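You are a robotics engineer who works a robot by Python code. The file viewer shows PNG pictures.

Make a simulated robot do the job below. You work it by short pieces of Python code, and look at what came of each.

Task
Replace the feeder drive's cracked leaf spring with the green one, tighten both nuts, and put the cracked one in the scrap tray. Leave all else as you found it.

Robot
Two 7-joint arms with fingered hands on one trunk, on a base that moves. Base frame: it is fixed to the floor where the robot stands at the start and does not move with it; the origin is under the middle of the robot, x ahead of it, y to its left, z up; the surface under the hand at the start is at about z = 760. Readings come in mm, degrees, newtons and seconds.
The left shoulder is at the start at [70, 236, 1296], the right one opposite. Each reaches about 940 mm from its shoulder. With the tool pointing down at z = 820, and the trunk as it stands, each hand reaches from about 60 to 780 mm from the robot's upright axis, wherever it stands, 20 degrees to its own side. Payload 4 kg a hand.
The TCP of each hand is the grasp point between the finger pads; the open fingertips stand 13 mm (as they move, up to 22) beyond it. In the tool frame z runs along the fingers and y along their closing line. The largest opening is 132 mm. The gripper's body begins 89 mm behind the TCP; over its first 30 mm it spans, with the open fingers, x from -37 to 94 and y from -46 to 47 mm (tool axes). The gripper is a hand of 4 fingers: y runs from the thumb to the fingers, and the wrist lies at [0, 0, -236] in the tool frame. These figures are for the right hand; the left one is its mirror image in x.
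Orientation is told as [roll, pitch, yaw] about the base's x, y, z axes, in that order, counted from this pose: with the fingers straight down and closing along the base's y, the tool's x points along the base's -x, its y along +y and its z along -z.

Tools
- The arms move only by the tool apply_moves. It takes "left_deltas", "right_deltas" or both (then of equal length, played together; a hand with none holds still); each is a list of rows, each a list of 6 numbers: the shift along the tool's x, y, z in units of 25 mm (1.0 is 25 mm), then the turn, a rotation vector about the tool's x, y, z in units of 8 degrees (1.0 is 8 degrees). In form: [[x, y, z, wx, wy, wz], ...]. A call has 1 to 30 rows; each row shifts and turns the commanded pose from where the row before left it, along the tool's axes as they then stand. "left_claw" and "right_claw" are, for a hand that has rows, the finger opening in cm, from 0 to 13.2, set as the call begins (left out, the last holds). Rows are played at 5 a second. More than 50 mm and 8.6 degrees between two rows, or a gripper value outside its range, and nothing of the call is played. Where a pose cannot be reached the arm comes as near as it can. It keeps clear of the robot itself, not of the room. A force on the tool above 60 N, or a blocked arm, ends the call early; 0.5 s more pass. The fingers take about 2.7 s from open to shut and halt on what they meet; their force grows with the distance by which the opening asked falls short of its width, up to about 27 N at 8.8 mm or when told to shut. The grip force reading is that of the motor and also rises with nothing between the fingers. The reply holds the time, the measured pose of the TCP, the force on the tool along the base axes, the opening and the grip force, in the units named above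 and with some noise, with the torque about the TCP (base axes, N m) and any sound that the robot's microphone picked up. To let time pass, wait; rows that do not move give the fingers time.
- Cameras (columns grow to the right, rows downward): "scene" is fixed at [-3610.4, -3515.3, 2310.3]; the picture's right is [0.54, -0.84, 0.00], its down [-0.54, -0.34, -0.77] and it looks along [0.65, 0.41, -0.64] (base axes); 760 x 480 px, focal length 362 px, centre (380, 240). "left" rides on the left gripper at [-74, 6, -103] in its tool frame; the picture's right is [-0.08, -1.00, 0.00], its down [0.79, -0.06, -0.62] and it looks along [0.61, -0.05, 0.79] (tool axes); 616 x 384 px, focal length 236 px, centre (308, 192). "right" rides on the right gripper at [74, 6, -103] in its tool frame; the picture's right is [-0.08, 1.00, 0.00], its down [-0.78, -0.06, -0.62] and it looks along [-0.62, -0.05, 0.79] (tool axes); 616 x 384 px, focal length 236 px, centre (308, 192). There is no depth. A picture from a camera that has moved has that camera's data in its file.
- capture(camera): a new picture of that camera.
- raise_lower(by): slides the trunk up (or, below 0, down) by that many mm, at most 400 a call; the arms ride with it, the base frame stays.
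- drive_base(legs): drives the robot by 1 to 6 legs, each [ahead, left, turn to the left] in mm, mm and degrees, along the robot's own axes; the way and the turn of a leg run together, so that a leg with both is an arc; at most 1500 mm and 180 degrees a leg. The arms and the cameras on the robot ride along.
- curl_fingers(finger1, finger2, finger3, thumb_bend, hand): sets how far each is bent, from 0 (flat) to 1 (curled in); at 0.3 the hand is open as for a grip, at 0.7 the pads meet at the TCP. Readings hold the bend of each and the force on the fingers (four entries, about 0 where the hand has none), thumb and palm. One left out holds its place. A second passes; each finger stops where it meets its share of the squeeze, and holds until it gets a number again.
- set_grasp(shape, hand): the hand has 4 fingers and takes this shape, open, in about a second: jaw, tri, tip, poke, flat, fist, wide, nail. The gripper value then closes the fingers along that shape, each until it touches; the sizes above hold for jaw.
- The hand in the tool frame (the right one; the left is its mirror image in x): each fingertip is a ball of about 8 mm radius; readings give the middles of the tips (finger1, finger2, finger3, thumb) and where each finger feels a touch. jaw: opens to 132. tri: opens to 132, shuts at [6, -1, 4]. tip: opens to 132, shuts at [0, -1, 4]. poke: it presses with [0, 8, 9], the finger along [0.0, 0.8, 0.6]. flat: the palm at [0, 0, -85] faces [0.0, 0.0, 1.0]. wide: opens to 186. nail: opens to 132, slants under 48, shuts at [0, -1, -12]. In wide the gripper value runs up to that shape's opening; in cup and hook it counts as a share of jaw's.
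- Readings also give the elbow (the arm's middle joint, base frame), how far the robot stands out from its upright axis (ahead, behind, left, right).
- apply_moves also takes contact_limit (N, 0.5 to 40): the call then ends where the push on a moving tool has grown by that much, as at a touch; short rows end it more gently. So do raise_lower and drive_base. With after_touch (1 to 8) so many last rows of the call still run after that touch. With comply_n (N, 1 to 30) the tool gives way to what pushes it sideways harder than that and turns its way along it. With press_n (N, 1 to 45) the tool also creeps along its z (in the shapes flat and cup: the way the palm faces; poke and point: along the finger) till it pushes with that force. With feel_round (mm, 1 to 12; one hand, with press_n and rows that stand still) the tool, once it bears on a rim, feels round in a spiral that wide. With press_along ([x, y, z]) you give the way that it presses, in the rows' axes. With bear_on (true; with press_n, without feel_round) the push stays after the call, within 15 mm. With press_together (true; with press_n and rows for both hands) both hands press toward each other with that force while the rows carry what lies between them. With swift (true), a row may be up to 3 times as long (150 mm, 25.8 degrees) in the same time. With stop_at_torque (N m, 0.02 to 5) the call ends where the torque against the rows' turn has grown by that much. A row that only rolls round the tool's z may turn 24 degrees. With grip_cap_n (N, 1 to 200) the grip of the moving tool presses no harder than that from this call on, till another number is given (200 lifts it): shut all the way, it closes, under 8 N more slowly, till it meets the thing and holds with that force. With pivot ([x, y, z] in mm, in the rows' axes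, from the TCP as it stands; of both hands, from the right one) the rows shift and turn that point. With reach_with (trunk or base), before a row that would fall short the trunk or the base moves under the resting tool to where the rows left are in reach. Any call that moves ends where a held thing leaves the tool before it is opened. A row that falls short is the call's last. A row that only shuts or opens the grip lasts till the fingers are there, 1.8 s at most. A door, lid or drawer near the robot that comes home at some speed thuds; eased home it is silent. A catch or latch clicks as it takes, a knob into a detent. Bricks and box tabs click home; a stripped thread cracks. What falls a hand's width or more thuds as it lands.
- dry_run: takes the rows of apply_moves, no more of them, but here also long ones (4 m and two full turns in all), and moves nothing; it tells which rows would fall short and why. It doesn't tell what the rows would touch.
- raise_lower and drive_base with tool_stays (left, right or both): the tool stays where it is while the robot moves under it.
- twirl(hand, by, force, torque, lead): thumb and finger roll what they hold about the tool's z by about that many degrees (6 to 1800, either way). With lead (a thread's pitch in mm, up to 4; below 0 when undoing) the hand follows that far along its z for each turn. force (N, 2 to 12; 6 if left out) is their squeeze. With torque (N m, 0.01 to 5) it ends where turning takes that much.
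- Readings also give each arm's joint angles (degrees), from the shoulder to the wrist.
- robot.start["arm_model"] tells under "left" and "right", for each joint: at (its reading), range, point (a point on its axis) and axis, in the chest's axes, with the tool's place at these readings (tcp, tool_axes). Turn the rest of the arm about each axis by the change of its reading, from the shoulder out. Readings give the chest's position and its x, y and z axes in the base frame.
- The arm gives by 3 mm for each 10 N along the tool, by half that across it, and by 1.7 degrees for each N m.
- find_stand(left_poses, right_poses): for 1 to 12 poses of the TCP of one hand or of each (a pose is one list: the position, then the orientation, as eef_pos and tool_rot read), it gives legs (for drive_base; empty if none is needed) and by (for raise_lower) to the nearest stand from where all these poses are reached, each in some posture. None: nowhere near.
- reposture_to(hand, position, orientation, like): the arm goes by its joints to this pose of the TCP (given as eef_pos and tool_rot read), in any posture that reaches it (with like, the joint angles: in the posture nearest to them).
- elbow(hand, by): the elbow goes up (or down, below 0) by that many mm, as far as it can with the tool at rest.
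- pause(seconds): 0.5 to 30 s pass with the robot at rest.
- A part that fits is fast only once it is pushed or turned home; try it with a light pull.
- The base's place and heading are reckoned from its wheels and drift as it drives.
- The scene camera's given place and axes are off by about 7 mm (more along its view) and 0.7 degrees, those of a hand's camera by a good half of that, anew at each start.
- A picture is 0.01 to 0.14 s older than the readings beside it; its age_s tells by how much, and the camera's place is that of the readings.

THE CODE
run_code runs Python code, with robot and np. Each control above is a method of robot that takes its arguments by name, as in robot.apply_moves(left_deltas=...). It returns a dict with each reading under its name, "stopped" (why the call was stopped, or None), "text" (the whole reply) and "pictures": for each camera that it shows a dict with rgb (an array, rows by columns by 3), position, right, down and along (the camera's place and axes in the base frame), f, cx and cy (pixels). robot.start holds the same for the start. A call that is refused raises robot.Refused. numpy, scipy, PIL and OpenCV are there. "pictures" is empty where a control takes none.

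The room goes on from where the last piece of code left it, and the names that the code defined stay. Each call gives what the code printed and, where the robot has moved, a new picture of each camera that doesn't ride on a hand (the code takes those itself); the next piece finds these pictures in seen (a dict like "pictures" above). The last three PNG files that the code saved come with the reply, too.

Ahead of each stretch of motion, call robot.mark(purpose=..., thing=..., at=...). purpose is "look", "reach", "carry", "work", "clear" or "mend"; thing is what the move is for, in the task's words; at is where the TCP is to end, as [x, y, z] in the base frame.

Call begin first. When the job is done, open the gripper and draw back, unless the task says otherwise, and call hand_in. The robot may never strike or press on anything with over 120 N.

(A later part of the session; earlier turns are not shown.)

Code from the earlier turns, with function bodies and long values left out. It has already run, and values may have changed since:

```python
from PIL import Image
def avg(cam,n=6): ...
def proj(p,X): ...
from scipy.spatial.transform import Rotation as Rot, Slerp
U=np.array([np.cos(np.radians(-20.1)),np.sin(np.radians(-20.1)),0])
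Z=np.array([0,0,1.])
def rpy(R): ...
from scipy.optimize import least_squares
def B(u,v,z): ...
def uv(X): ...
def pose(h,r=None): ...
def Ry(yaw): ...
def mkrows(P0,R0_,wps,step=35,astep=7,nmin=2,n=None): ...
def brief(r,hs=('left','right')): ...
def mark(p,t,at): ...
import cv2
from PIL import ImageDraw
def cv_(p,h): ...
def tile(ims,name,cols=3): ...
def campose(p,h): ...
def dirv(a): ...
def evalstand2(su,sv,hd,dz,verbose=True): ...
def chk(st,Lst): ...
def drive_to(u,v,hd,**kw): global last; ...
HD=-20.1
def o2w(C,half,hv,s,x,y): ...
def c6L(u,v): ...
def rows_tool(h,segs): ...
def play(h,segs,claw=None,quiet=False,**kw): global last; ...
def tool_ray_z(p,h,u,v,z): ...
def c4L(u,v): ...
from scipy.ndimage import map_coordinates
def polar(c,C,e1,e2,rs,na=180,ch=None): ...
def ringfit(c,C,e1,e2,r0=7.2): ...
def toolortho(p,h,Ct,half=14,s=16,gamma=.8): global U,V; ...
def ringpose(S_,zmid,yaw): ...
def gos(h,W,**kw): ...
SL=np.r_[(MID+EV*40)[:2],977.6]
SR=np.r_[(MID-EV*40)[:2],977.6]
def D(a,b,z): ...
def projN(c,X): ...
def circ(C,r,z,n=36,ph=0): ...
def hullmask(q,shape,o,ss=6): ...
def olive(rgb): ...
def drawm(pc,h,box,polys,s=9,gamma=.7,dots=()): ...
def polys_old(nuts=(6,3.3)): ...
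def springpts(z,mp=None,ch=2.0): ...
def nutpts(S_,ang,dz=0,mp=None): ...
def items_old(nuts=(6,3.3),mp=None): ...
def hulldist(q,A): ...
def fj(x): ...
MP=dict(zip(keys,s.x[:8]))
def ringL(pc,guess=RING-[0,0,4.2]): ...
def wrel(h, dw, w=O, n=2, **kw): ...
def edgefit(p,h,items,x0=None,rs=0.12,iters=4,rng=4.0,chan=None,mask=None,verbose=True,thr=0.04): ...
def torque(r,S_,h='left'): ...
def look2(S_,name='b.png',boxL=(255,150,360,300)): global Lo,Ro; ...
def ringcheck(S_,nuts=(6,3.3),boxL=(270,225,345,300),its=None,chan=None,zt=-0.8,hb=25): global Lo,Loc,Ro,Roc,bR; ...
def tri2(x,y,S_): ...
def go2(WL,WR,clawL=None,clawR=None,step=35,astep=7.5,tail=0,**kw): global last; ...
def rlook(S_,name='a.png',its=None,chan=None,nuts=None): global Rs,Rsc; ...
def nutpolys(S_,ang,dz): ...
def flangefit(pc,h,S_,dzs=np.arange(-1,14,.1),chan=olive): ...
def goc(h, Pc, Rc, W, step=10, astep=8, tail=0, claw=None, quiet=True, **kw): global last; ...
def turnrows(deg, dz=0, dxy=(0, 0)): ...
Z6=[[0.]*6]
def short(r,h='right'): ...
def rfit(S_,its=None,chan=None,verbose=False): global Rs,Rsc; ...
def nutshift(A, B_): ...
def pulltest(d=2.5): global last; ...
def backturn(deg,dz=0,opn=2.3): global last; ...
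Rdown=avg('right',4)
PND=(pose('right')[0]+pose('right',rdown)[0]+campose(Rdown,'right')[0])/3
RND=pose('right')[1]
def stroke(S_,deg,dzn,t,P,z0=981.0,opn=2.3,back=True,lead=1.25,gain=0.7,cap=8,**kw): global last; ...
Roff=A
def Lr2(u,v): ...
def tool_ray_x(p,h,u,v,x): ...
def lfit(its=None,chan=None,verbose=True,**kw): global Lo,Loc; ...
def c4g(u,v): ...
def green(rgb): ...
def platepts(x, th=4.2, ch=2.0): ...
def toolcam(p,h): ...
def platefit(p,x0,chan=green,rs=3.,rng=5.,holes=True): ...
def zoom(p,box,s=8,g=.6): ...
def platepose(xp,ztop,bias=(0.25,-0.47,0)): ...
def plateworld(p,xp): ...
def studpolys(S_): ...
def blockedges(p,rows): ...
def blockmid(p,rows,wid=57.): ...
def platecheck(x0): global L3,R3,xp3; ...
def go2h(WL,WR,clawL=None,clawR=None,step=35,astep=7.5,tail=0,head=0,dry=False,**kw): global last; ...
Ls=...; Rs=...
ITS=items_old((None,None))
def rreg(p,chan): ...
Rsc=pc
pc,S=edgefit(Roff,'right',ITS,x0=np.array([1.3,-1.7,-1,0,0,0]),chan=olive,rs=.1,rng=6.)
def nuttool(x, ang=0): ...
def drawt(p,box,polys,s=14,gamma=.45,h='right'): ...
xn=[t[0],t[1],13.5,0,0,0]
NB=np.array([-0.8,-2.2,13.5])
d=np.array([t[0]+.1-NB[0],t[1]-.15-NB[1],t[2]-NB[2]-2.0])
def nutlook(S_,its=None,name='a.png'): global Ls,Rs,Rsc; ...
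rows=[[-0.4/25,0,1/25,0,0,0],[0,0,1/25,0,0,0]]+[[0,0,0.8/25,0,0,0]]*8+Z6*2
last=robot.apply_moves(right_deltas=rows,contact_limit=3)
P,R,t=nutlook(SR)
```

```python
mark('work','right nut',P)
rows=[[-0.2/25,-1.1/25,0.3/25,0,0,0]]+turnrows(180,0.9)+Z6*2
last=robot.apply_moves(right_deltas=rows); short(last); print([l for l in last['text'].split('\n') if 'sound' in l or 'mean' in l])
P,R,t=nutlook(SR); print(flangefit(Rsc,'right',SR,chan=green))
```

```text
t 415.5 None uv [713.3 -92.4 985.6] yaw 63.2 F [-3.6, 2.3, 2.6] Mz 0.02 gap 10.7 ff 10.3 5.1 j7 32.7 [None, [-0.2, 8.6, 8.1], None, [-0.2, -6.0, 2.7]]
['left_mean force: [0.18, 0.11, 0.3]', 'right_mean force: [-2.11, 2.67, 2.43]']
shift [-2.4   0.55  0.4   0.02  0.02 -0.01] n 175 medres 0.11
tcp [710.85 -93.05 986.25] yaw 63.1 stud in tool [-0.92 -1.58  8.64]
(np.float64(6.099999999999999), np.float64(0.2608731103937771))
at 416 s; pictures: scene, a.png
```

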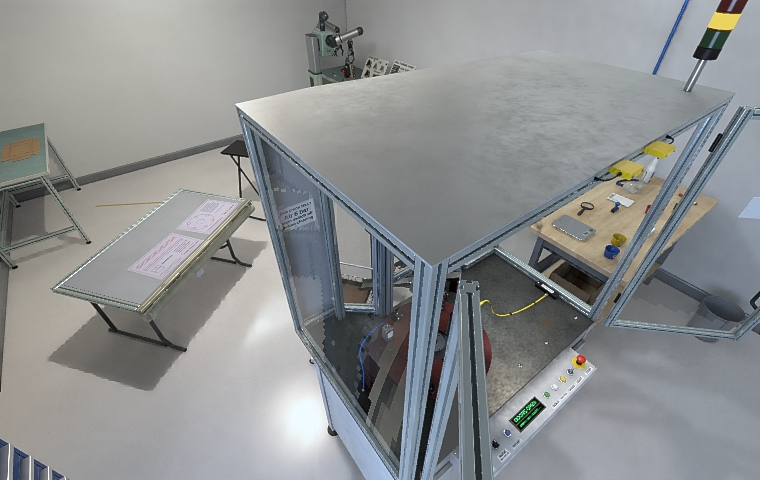

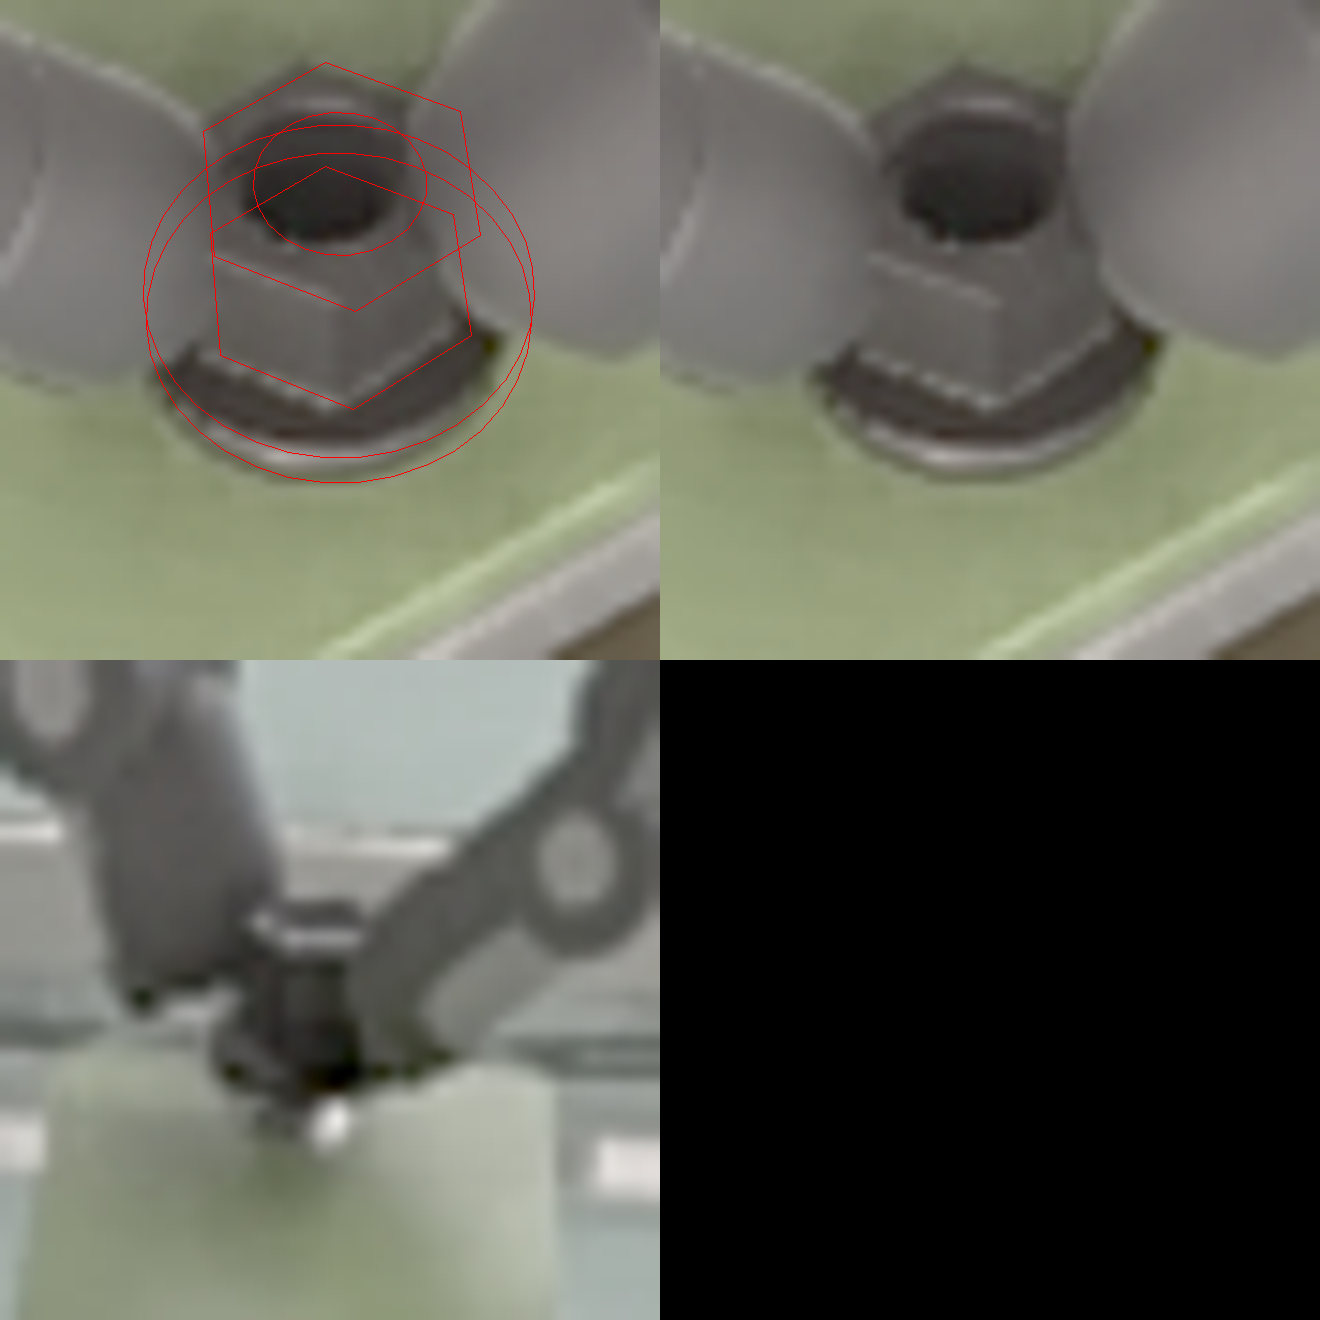

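```python
mark('work','right nut',[SR[0],SR[1],984])
backturn(-180)
dzn=6.1; ims=[]
for k in range(3):
    P,R,t=rfit(SR,ITS,green); f=flangefit(Rsc,'right',SR,chan=green)
    print(k,'pred',round(dzn,2),'flange',round(f[0],1),round(f[1],2),'t',t.round(1),'z',P[2].round(1))
    ims.append(zoom(Rs,(275,135,335,195),7,.45).rotate(180))
    if abs(f[0]-dzn)>1.0: print('height off'); break
    ok=stroke(SR,180,dzn,t,P); dzn-=0.625
    if not ok: break
P,R,t=rfit(SR,ITS,green); f=flangefit(Rsc,'right',SR,chan=green); print('pred',round(dzn,2),'flange',f,'t',t.round(1),'z',P[2].round(1))
ims.append(zoom(Rs,(275,135,335,195),7,.45).rotate(180)); tile(ims,'a.png',2)
```

```text
0 pred 6.1 flange 6.7 0.09 t [-1.3 -1.3  8.1] z 985.7
t 423.1 None uv [712.3 -92.2 984.4] yaw 63.1 F [0.5, 3.2, 0.5] Mz 0.04 gap 9.6 ff 8.0 6.2 j7 32.9 [None, [-0.7, 6.6, 6.7], None, [0.6, -7.3, 3.1]]
1 pred 5.47 flange 6.1 0.09 t [-1.6 -1.7  8. ] z 985.6
t 429.9 None uv [713.5 -92.5 984.1] yaw 63.2 F [0.1, 3.8, 0.9] Mz 0.02 gap 10.3 ff 9.8 5.7 j7 32.7 [None, [0.3, 7.7, 7.2], None, [0.7, -6.9, 3.1]]
2 pred 4.85 flange 5.3 0.1 t [ 0.3 -1.8  7.5] z 985.1
t 436.5 None uv [711.5 -90.7 984.1] yaw 63.2 F [-1.1, 3.0, 0.6] Mz 0.0 gap 10.5 ff 10.2 5.4 j7 33.0 [None, [0.2, 8.0, 7.1], None, [1.1, -7.5, 3.7]]
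pred 4.22 flange (np.float64(4.199999999999999), np.float64(0.09964754404062312)) t [-0.5 -0.4  7.5] z 985.1
at 440 s; pictures: scene, a.png
```

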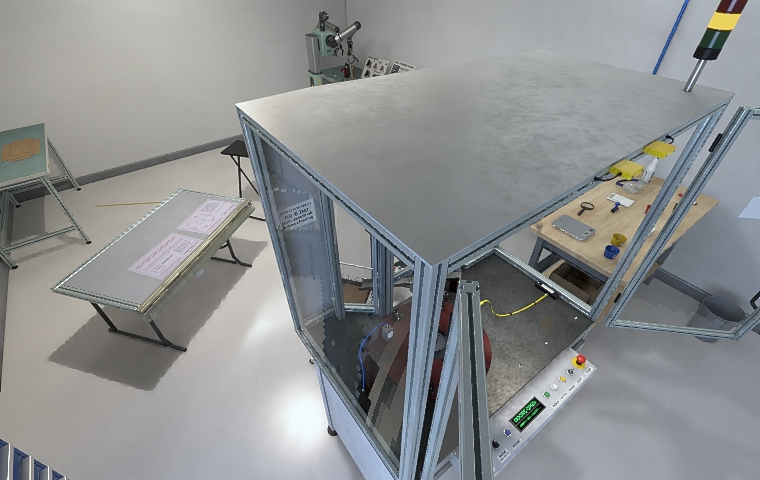

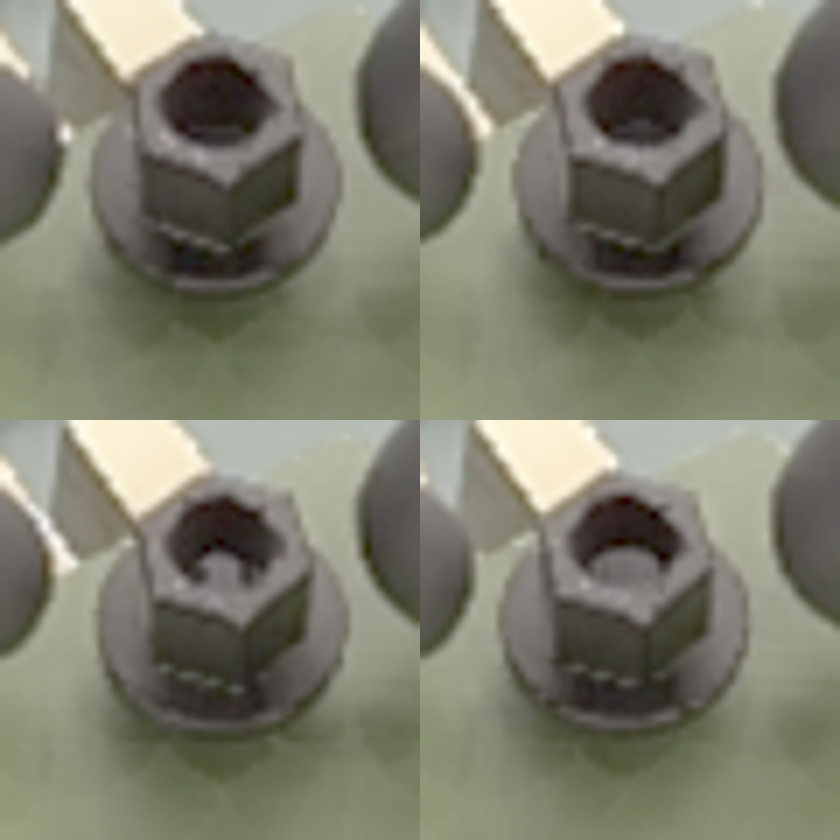

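```python
dzn=4.4; ims=[]
for k in range(5):
    ok=stroke(SR,180,dzn,t+[0,-0.3,0],P); dzn-=0.625
    P,R,t=rfit(SR,ITS,green); f=flangefit(Rsc,'right',SR,chan=green); f2=flangefit(Rsc,'right',SR,chan=olive)
    print(k,'pred',round(dzn,2),'flange',round(f[0],1),round(f[1],2),round(f2[0],1),round(f2[1],2),'t',t.round(1),'z',P[2].round(1))
    ims.append(zoom(Rs,(275,135,335,195),7,.45).rotate(180))
    if not ok or abs(f[0]-dzn)>1.2 or f[0]<1.0: break
tile(ims,'a.png',3)
```

```text
t 443.1 None uv [712.6 -91.7 982.2] yaw 63.2 F [0.3, 0.6, 0.6] Mz -0.01 gap 10.7 ff 8.5 6.7 j7 32.9 [None, [-0.5, 6.5, 6.1], None, [0.7, -6.6, 3.2]]
0 pred 3.78 flange 3.5 0.05 3.5 0.03 t [1.  1.7 7.7] z 985.3
t 450.1 None uv [712.5 -93.7 982.9] yaw 63.3 F [-4.0, 0.9, 2.0] Mz 0.02 gap 11.8 ff 11.4 4.1 j7 32.0 [None, [0.0, 8.7, 8.3], None, [0.9, -5.9, 3.1]]
1 pred 3.15 flange 2.9 0.09 2.9 0.04 t [-1.2 -3.1  4.9] z 982.5
t 457.3 None uv [712.6 -92.9 984.3] yaw 62.8 F [-3.1, 1.8, 2.2] Mz 0.02 gap 12.2 ff 9.0 4.4 j7 32.4 [None, [-0.9, 7.1, 6.5], None, [1.0, -6.2, 3.8]]
2 pred 2.53 flange 3.0 0.09 2.4 0.04 t [-1.6 -1.9  6.1] z 983.7
t 464.5 None uv [711.9 -92.9 982.5] yaw 63.0 F [-0.4, 2.2, -0.5] Mz 0.04 gap 10.8 ff 7.5 5.8 j7 32.6 [None, [-1.2, 7.7, 6.0], None, [0.6, -6.4, 2.7]]
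3 pred 1.9 flange 2.2 0.1 2.0 0.05 t [-0.4 -2.4  6.1] z 983.7
t 471.2 None uv [711.9 -92.8 980.6] yaw 63.1 F [-1.5, 1.6, -0.3] Mz 0.03 gap 10.1 ff 7.9 5.6 j7 32.5 [None, [-1.3, 7.2, 6.0], None, [1.6, -7.4, 2.6]]
4 pred 1.28 flange 1.4 0.12 1.4 0.06 t [ 0.3 -1.6  5.1] z 982.7
at 474 s; pictures: scene, a.png
```

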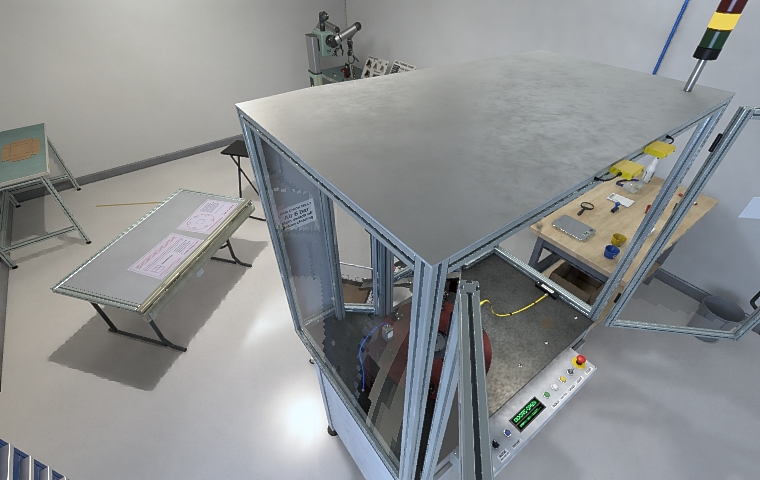

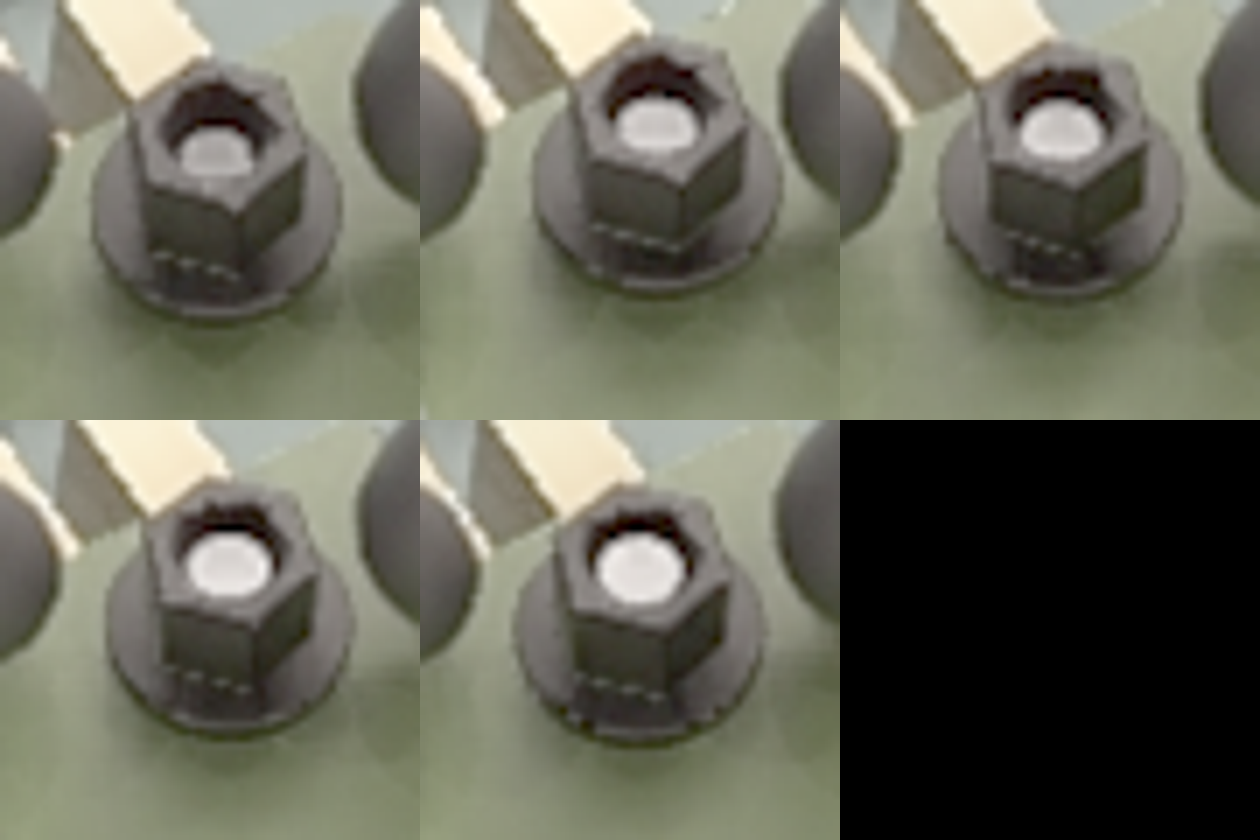

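```python
dzn=1.4; ims=[]
for k in range(3):
    ok=stroke(SR,180,max(dzn,0.6),t+[0,-0.3,0],P,stop_at_torque=0.07); dzn-=0.625
    P,R,t=rfit(SR,ITS,green); f=flangefit(Rsc,'right',SR,chan=green)
    print(k,'pred',round(dzn,2),'flange',round(f[0],1),round(f[1],2),'t',t.round(1),'z',P[2].round(1))
    ims.append(zoom(Rs,(275,135,335,195),7,.45).rotate(180))
    if not ok or f[0]<0.35: break
tile(ims,'a.png',3)
```

```text
t 477.9 None uv [712.4 -91.4 981. ] yaw 63.3 F [-1.1, 1.2, 0.9] Mz 0.05 gap 8.7 ff 8.5 6.7 j7 32.5 [None, [-0.8, 7.9, 6.6], None, [0.5, -6.8, 1.9]]
0 pred 0.77 flange 0.8 0.12 t [-0.2 -0.4  4.7] z 982.3
t 484.6 None uv [709.6 -94.5 980.2] yaw 63.1 F [-6.0, -3.9, 1.5] Mz 0.06 gap 9.1 ff 10.2 6.9 j7 32.3 [None, [-2.4, 7.3, 4.3], None, [-2.5, -7.7, 3.5]]
1 pred 0.15 flange 0.7 0.12 t [-0.5 -1.2  3.5] z 981.1
t 492.7 stopped in row 10 (right hand): the torque grew by the amount asked; the commanded pose is now the measured one uv [710.  -95.1 980.2] yaw 62.8 F [-4.2, -2.6, 2.3] Mz 0.08 gap 10.1 ff 9.6 5.4 j7 32.7 [None, [-4.0, 9.8, 10.2], None, [-1.9, -6.2, 2.3]]
2 pred -0.48 flange 0.7 0.18 t [-5.8 -2.1  2.6] z 980.3
at 493 s; pictures: scene, a.png
```

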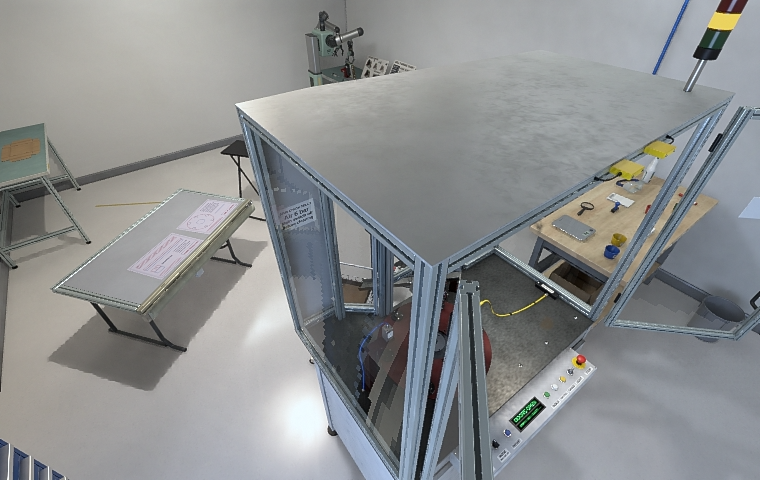

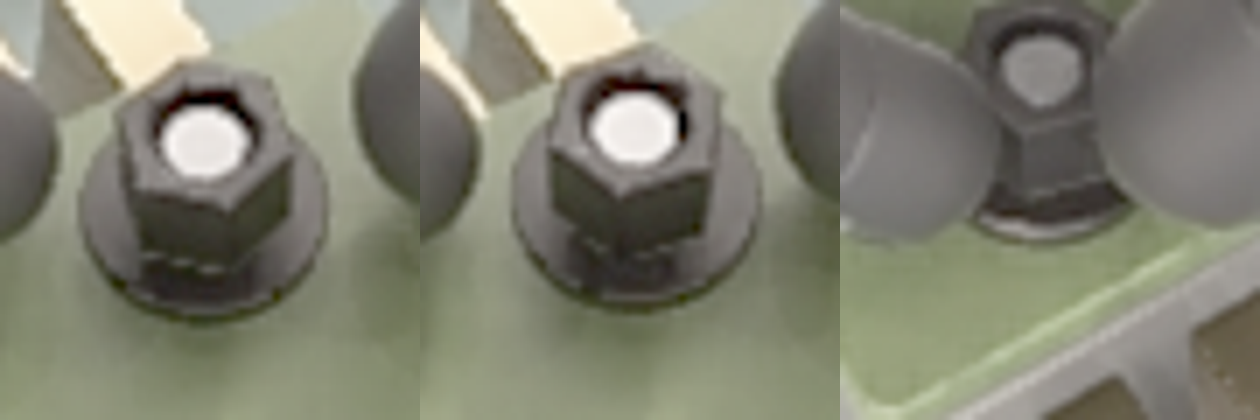

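```python
P,R=pose('right')
PA=PND+Z*22
mark('reach','left nut',PND)
W=[(P+Z*22,R),(B(672,-65,1012),RND),(B(612,-45,965),RND),(B(598,-40.5,870),RND),(PA,RND)]
rows=Z6+mkrows(P,R,W,35,7)+Z6*2
print(len(rows),robot.dry_run(right_deltas=rows)['text'])
```

```text
15 every row is in reach
right fingertips at the last pose, as now bent (base frame): [[477.0, -205.0, 793.0], [540.0, -236.0, 792.0], [510.0, -173.0, 793.0], [557.0, -254.0, 794.0]]
at 493 s; pictures: scene
```

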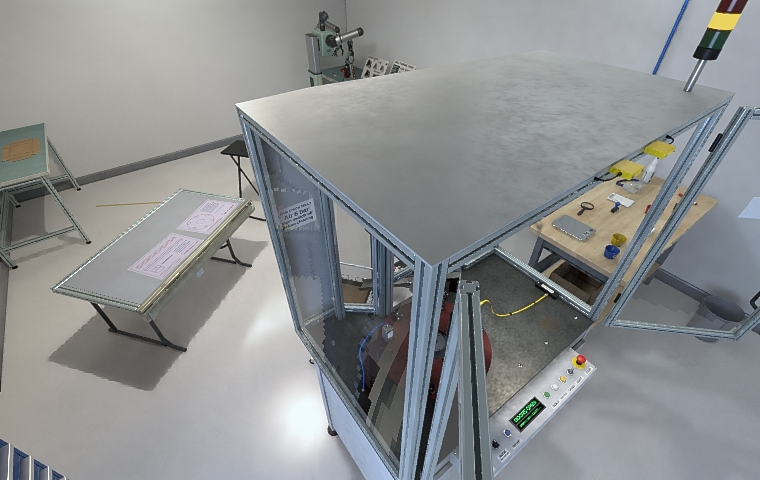

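```python
W=[(P+Z*22,R),(B(668,-62,1012),RND),(B(607,-43,965),RND),(B(598,-40.5,870),RND),(PA,RND)]
rows=Z6+mkrows(P,R,W,30,7)+Z6*2
last=robot.apply_moves(right_deltas=rows,right_claw=2.4); brief(last,('right',))
Rs=avg('right',4)
tile([zoom(q,(265,115,345,215),8,.5).rotate(180) for q in (Rdown,Rs)],'a.png',2)
Ls=avg('left',3); a=proj(cv_(Ls,'L'),SR).astype(int); zoom(Ls,(a[0]-30,a[1]-45,a[0]+30,a[1]+20),12,.5).rotate(180).save('b.png')
```

```text
t 498.1 stopped: None
right [548.3, -244.2, 798.9] uv [598.8 -40.9 798.9] [-0.2, 0.1, 44.5] F [-0.6, 0.6, -0.6] M [-0.02, 0.01, 0.01] gap 25.7 grip 0.1
   q [85.3, 2.6, -126.3, 119.6, -59.5, -21.6, 43.0] elbow [ 716. -254. 1254.] ff [0.0, 0.1, 0.0, 0.0, 0.1, 0.0] tips [[23.6, 102.1, -12.3], [0.1, 20.0, 5.8], [-23.0, 102.0, -12.1], [0.9, -22.4, 2.8]]
  > left_mean force: [-0.06, 0.06, 0.07]
  > right_mean force: [0.02, -0.08, -0.04]
  > right joints allow a turn about the tool's z of: [130.0, -220.0]
at 498 s; pictures: scene, a.png, b.png
```

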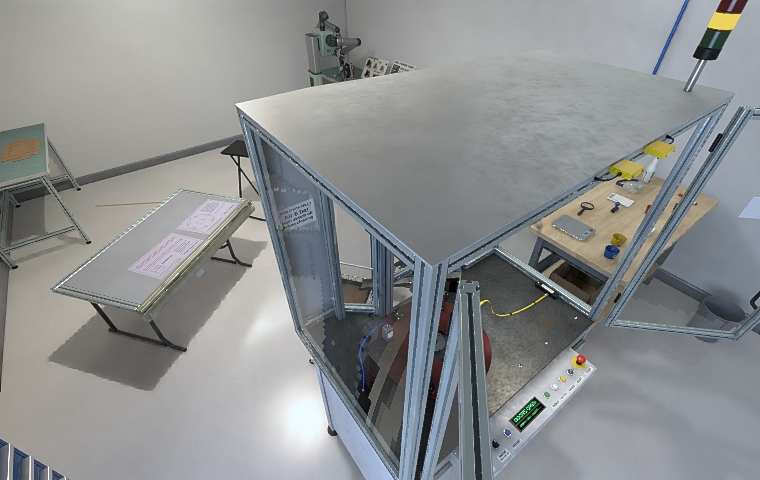

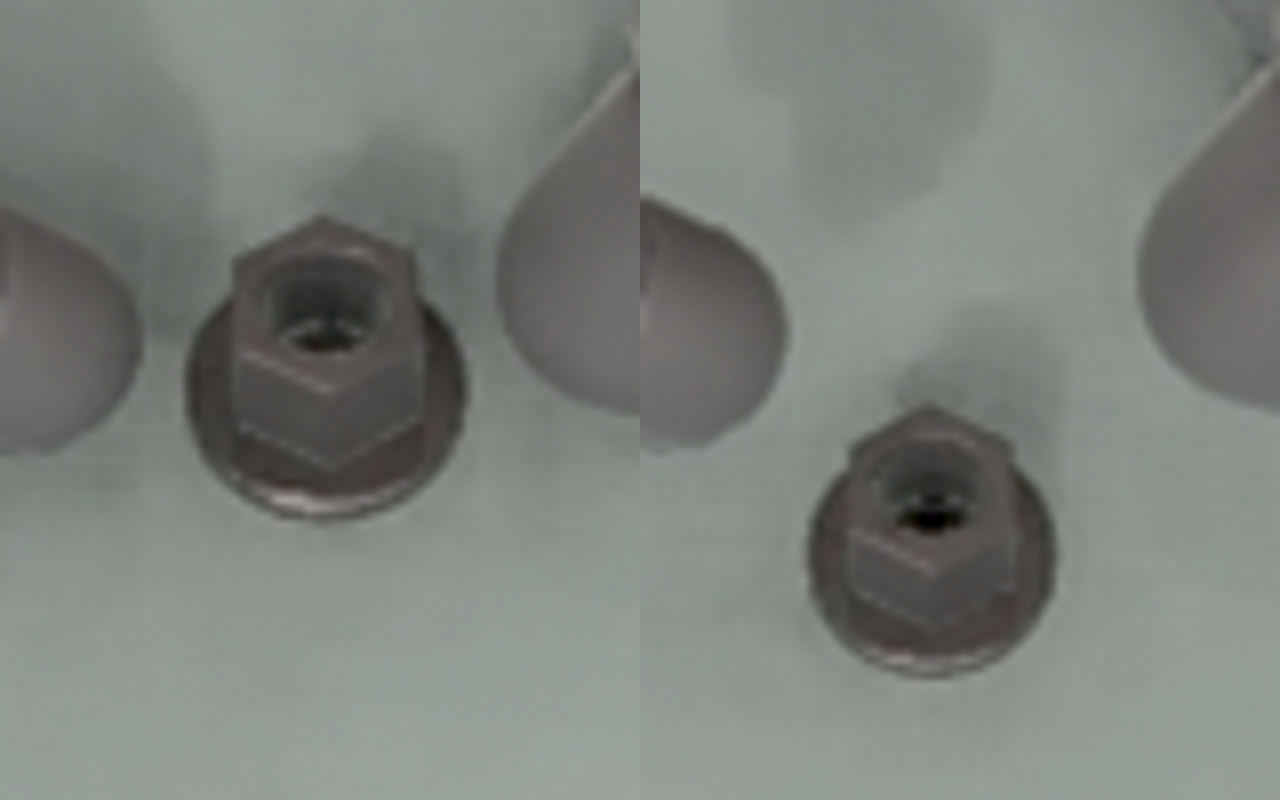

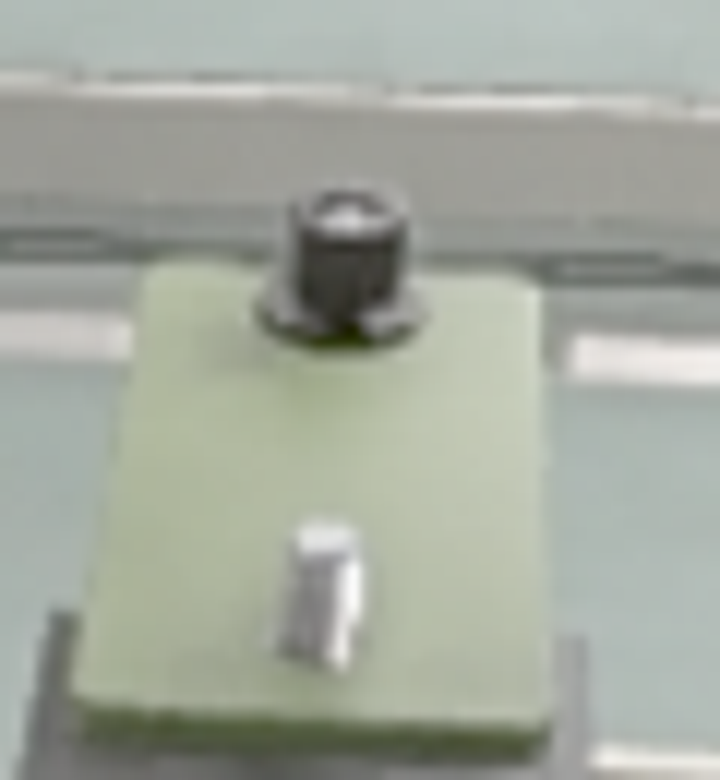

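```python
def nutfit(p,x0,fixz=None,rng=3.):
    c=toolcam(p,'right'); g=cv2.GaussianBlur(p['rgb'].astype(float),(0,0),.5)[...,1]/100; x=np.array(x0,float)
    mk=lambda y: np.concatenate([nuttool(np.r_[y[:3],0,0,0])[k] for k in (0,1,3)])
    for it in range(4):
        pts=mk(x); q=projN(c,pts); hi=cv2.convexHull(q.astype(np.float32),returnPoints=False)[:,0]; cen=q[hi].mean(0); S=[]
        for i,j in zip(hi,np.roll(hi,-1)):
            if i>=72 or j>=72: continue
            t_=q[j]-q[i]; t_/=np.linalg.norm(t_); nr=np.array([t_[1],-t_[0]]); nr*=np.sign(nr@(q[i]-cen))
            a=(q[i]+q[j])/2; s=np.arange(-rng,rng+.01,.25); pr=map_coordinates(g,[a[1]+s*nr[1]-.5,a[0]+s*nr[0]-.5],order=1); gr=np.gradient(pr)*4; m=gr.argmax()
            if m<2 or m>len(s)-3: continue
            w=np.clip(gr-.5*gr[m],0,None)*(np.abs(s-s[m])<1.6); S.append((i,j,a+nr*(w*s).sum()/w.sum(),nr))
        I,J=[np.array([s[k] for s in S]) for k in range(2)]; A=np.array([s[2] for s in S]); N=np.array([s[3] for s in S])
        def f(y):
            pp=mk(y); r=((projN(c,(pp[I]+pp[J])/2)-A)*N).sum(1)/.3
            return np.r_[r,0 if fixz is None else (y[2]-fixz)*30]
        x=least_squares(f,x).x; rng=2.
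    return x
x1=nutfit(Rdown,[-0.6,-2,14]); print(x1, nutfit(Rdown,[-0.6,-2,14],fixz=14.5))
z2=14.5+campose(Rs,'right')[0][2]-campose(Rdown,'right')[0][2]
top=tool_ray_z(Rs,'right',308.6,154.1,z2-12); print(top,z2, tool_ray_z(Rdown,'right',304.4,177.1,2.5))
x2=nutfit(Rs,[top[0],top[1],z2]); x2f=nutfit(Rs,[top[0],top[1],z2],fixz=z2); print(x2,x2f)
tile([drawt(Rdown,(280,145,330,195),nuttool(np.r_[x1,0,0,0])),drawt(Rs,(283,122,333,172),nuttool(np.r_[x2f,0,0,0]))],'a.png',2)
```

```text
[-0.11 -2.06 14.03] [-0.35 -2.08 14.5 ]
[ 1.46  0.67 24.14] 36.14375938840658 [-0.63 -2.02  2.5 ]
[ 1.03  0.7  37.67] [ 1.66  0.74 36.15]
at 498 s; pictures: a.png
```

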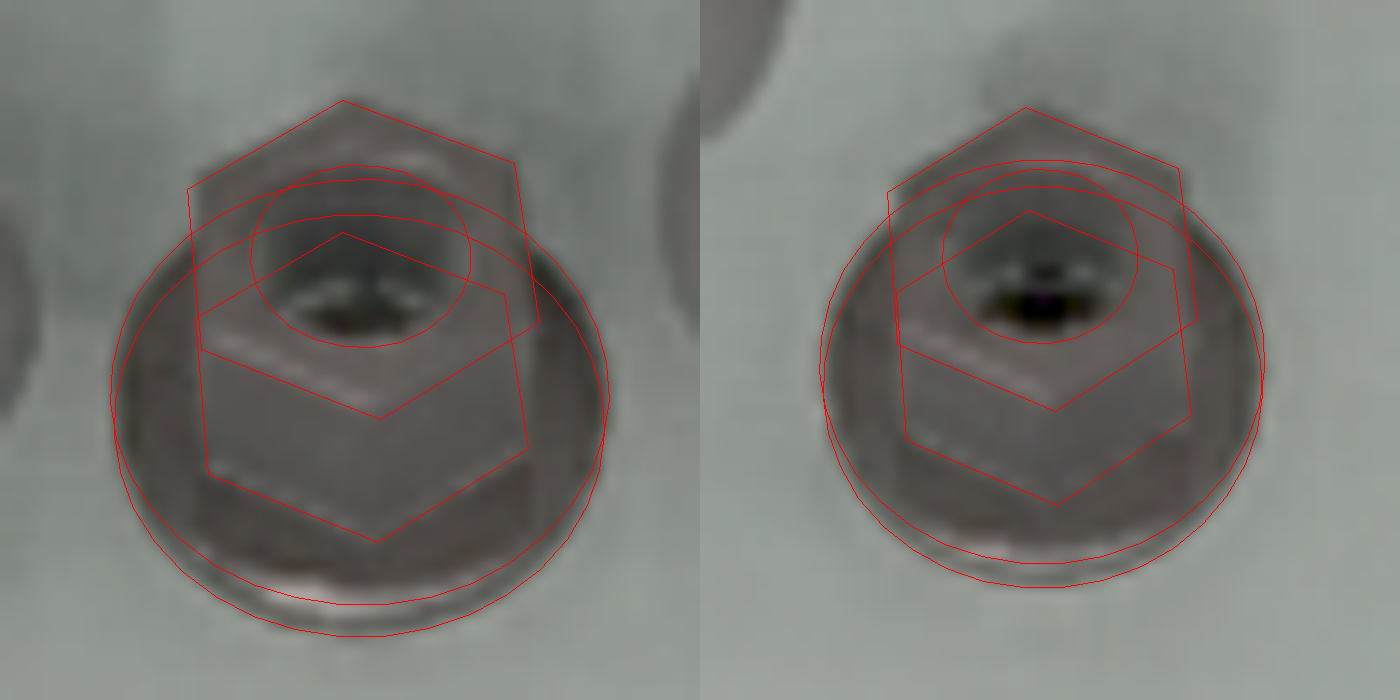

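```python
d=np.array([1.9,2.4,22.7]); P,R=pose('right'); mark('reach','left nut',P+R@d)
rows=[[float(x) for x in np.r_[d[:2]*a/25,d[2]*b/25,0,0,0]] for a,b in ((.4,.25),(.4,.3),(.2,.25),(0,.13),(0,.07))]+Z6*2
last=robot.apply_moves(right_deltas=rows); short(last)
Rs=avg('right',4); x2=nutfit(Rs,[-0.6,-1.7,14.2],rng=4.); print(x2)
tile([drawt(Rs,(275,135,335,195),nuttool(np.r_[x2,0,0,0]),11)],'a.png',1)
```

```text
t 500.0 None uv [597.1 -42.4 775.3] yaw 64.6 F [-0.3, -0.1, 2.6] Mz -0.01 gap 23.0 ff 1.1 1.6 j7 40.4 [None, [-0.2, 18.9, 14.6], None, [0.4, -24.4, 15.5]]
[-2.58 -1.18 13.54]
at 500 s; pictures: scene, a.png
```

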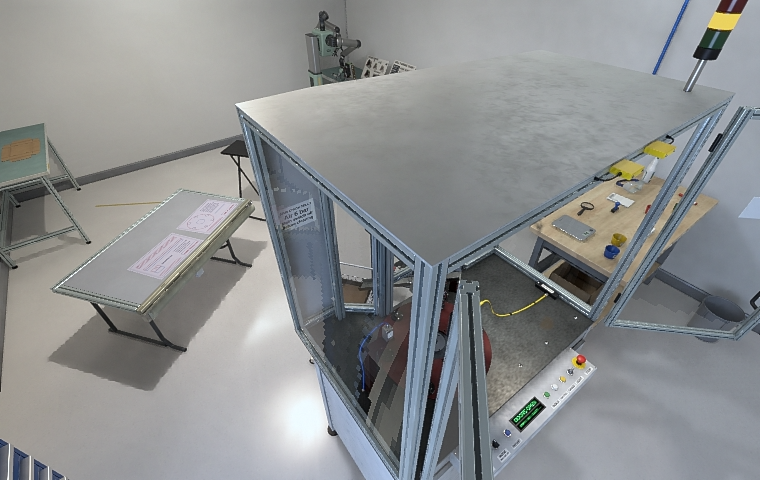

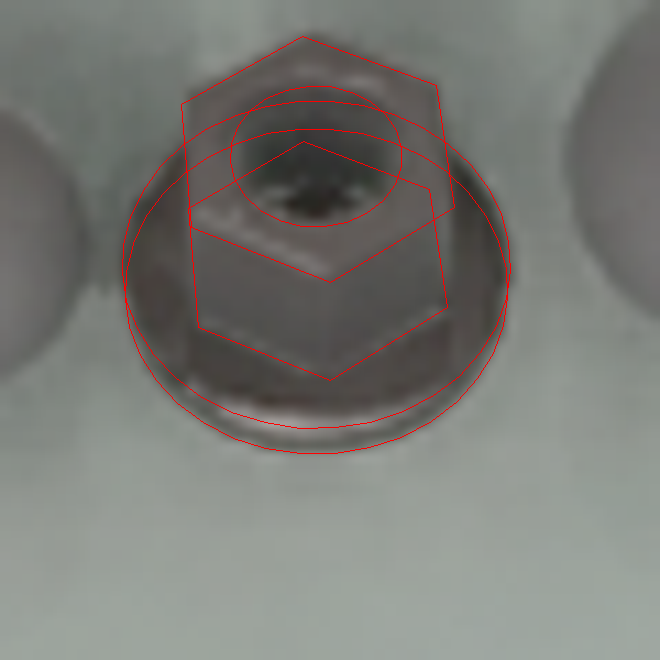

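```python
last=robot.apply_moves(right_deltas=[[-1.8/25,0.4/25,-1.0/25,0,0,0]]); short(last)
Rs=avg('right',3); x2=nutfit(Rs,[-0.6,-1.7,14.2],rng=4.); print(x2)
if abs(x2[0]+0.6)<1.3 and abs(x2[1]+1.7)<1.5:
    last=robot.apply_moves(right_deltas=Z6*2,right_claw=0.3,grip_cap_n=8); short(last)
    Rs=avg('right',3)
tile([drawt(Rs,(275,135,335,195),nuttool(np.r_[x2,0,0,0]),11),zoom(Rs,(275,135,335,195),11,.45).rotate(180)],'a.png',2)
```

```text
t 500.5 None uv [598.2 -42.2 774.6] yaw 64.6 F [-0.4, -1.7, 2.1] Mz -0.02 gap 22.4 ff 0.5 1.6 j7 40.6 [None, [-0.6, 19.1, 14.6], None, [0.4, -24.3, 15.2]]
[-1.1  -1.51 13.31]
t 501.4 None uv [598.7 -41.8 776. ] yaw 64.5 F [1.0, -0.5, 2.7] Mz -0.01 gap 6.1 ff 2.3 3.9 j7 40.7 [None, [0.8, 7.4, 9.1], None, [-0.1, -12.1, 10.2]]
at 501 s; pictures: scene, a.png
```

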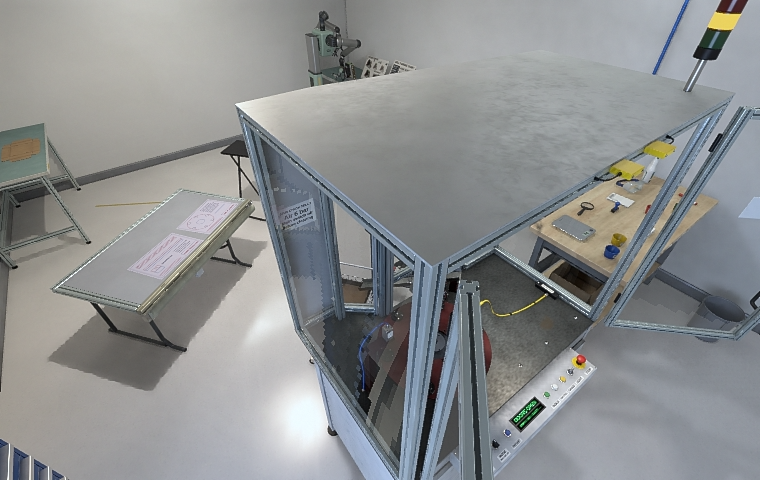

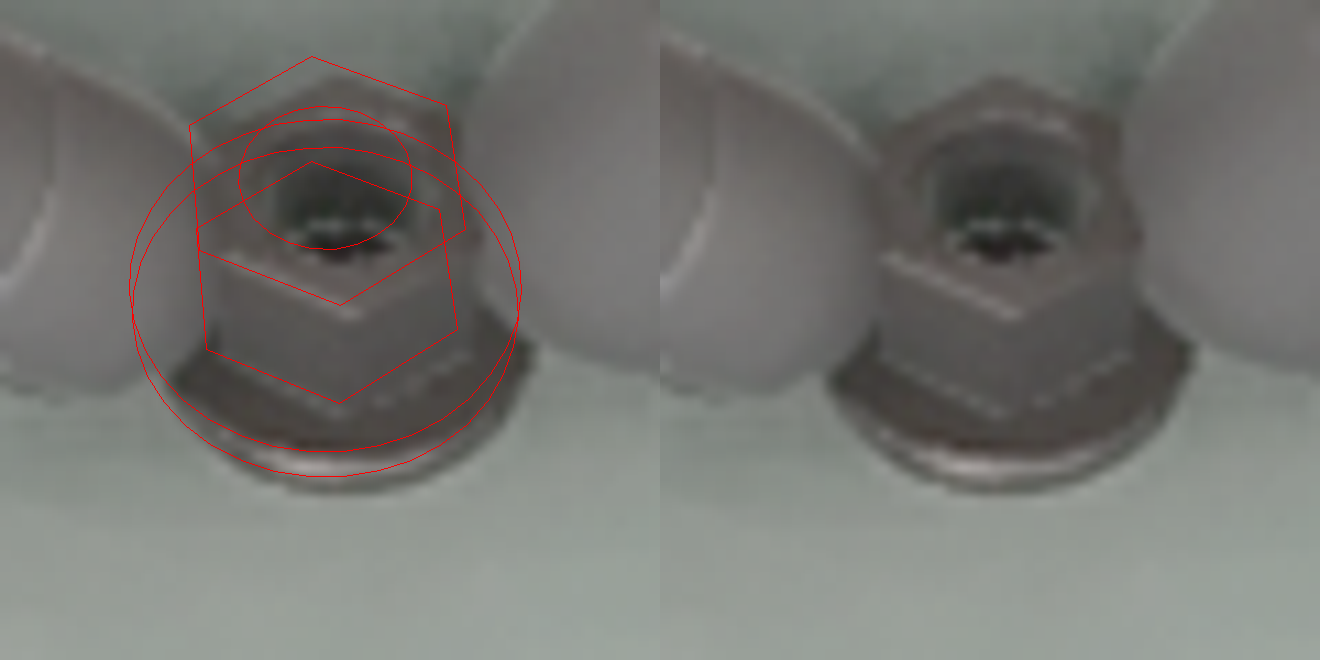

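```python
last=robot.apply_moves(right_deltas=[[0,0,-0.7/25,0,0,0],[0,0,-0.8/25,0,0,0]]+Z6*3); brief(last,('right',))
Rs=avg('right',3)
tile([drawt(Rs,(275,135,335,195),nuttool(np.r_[NB,0,0,0]),11),zoom(Rs,(275,135,335,195),11,.45).rotate(180)],'a.png',2)
```

```text
t 502.7 stopped: None
right [546.8, -244.6, 775.9] uv [597.6 -41.8 775.9] [-0.2, 0.0, 44.5] F [-0.2, 0.9, 0.4] M [0.03, 0.01, -0.01] gap 7.7 grip 8.0
   q [82.4, 2.5, -128.1, 116.9, -57.9, -23.7, 40.6] elbow [ 717. -254. 1235.] ff [0.0, 8.4, 0.1, 0.0, 7.4, 0.1] tips [[21.8, 79.5, 3.6], [-0.3, 11.9, 4.9], [-22.9, 77.6, 3.1], [0.0, -14.0, 3.7]]
  > left_mean force: [0.26, 0.23, 0.07]
  > right_mean force: [0.61, -0.31, 0.03]
  > right_touch: [-, [0.7, 6.8, 5.4], -, [0.6, -6.8, 5.6]]
  > right joints allow a turn about the tool's z of: [140.0, -220.0]
at 503 s; pictures: scene, a.png
```

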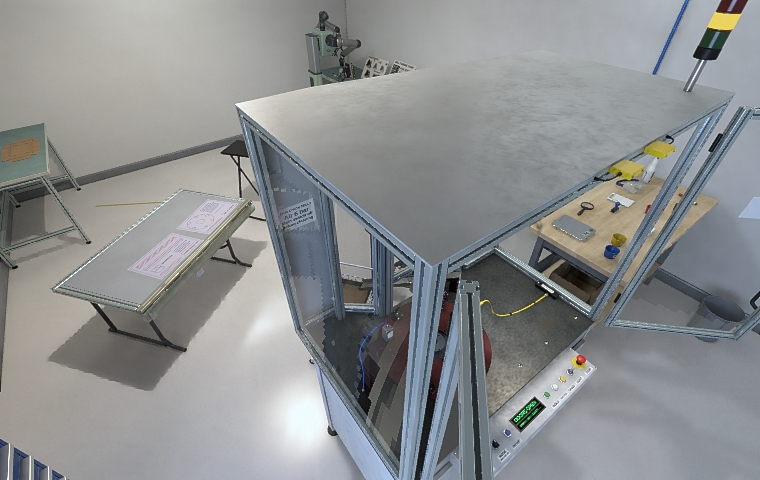

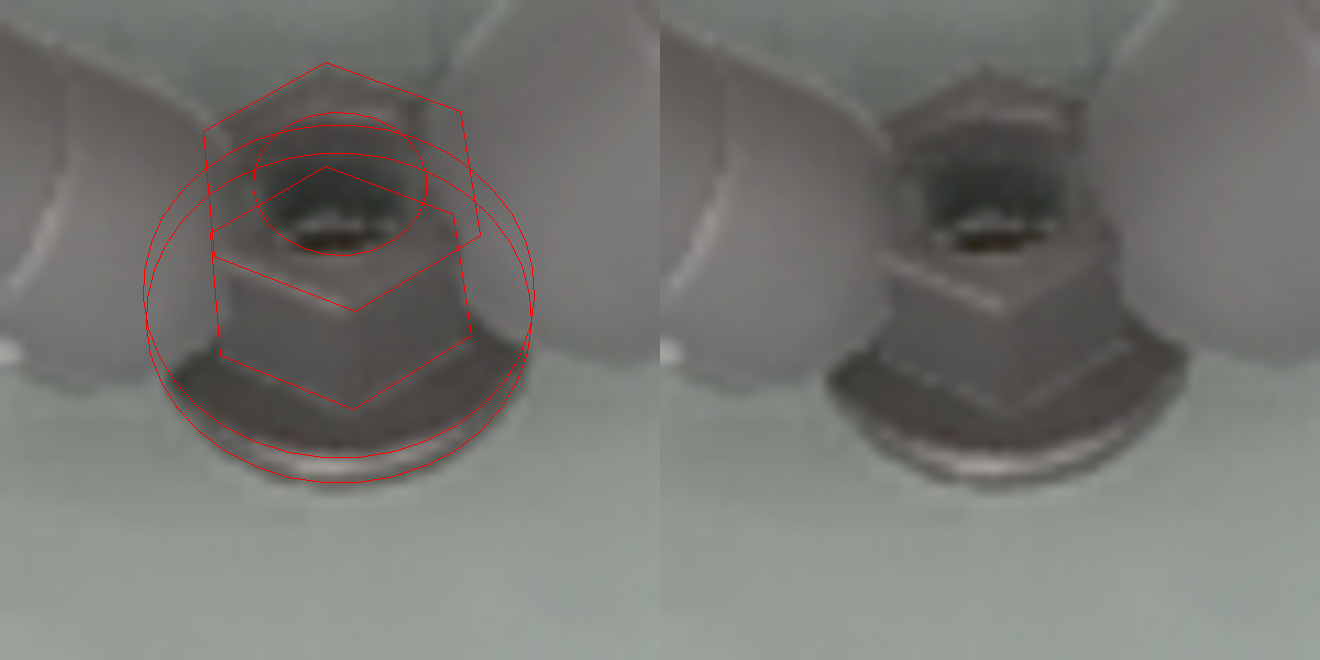

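```python
P,R=pose('right'); R136=Ry(136); PT=np.array([SL[0],SL[1],996.])
W=[(P+Z*25,R),(B(600,-38,870),Ry(70)),(B(608,-30,962),Ry(92)),(B(668,-18,1014),Ry(120)),(PT+Z*10-U*6,R136),(PT,R136)]
mark('carry','left nut',PT)
r=gos('right',W,step=28,tail=2)
ITS2=items_old((None,None))
if r is not None:
    P,R,t=nutlook(SL); Image.fromarray(Rs['rgb']).resize((1232,768),Image.BICUBIC).save('b.png')
```

```text
t 507.1 stopped: None
right [665.5, -254.8, 995.8] uv [712.5 -10.6 995.8] [-0.1, 0.0, 115.8] F [-0.3, 0.4, 0.0] M [-0.01, 0.0, 0.01] gap 7.4 grip 8.1
   q [111.9, 7.0, -110.1, 116.8, -65.0, 11.6, -32.4] elbow [ 698. -277. 1421.] ff [0.1, 8.0, 0.0, 0.0, 8.0, 0.1] tips [[22.8, 78.4, 3.5], [-0.3, 11.9, 4.9], [-23.0, 77.3, 4.1], [0.0, -14.0, 3.7]]
  > left_mean force: [-0.18, 0.11, -0.15]
  > right_mean force: [0.41, 0.05, -0.1]
  > right_touch: [-, [0.6, 6.5, 6.1], -, [0.0, -6.6, 4.6]]
  > right joints allow a turn about the tool's z of: [210.0, -150.0]
shift [-1.84 -2.43  0.69 -0.04  0.03 -0.03] n 295 medres 0.17
tcp [710.95 -13.07 996.89] yaw 135.9 stud in tool [ 1.76 -1.87 19.3 ]
at 507 s; pictures: scene, a.png, b.png
```

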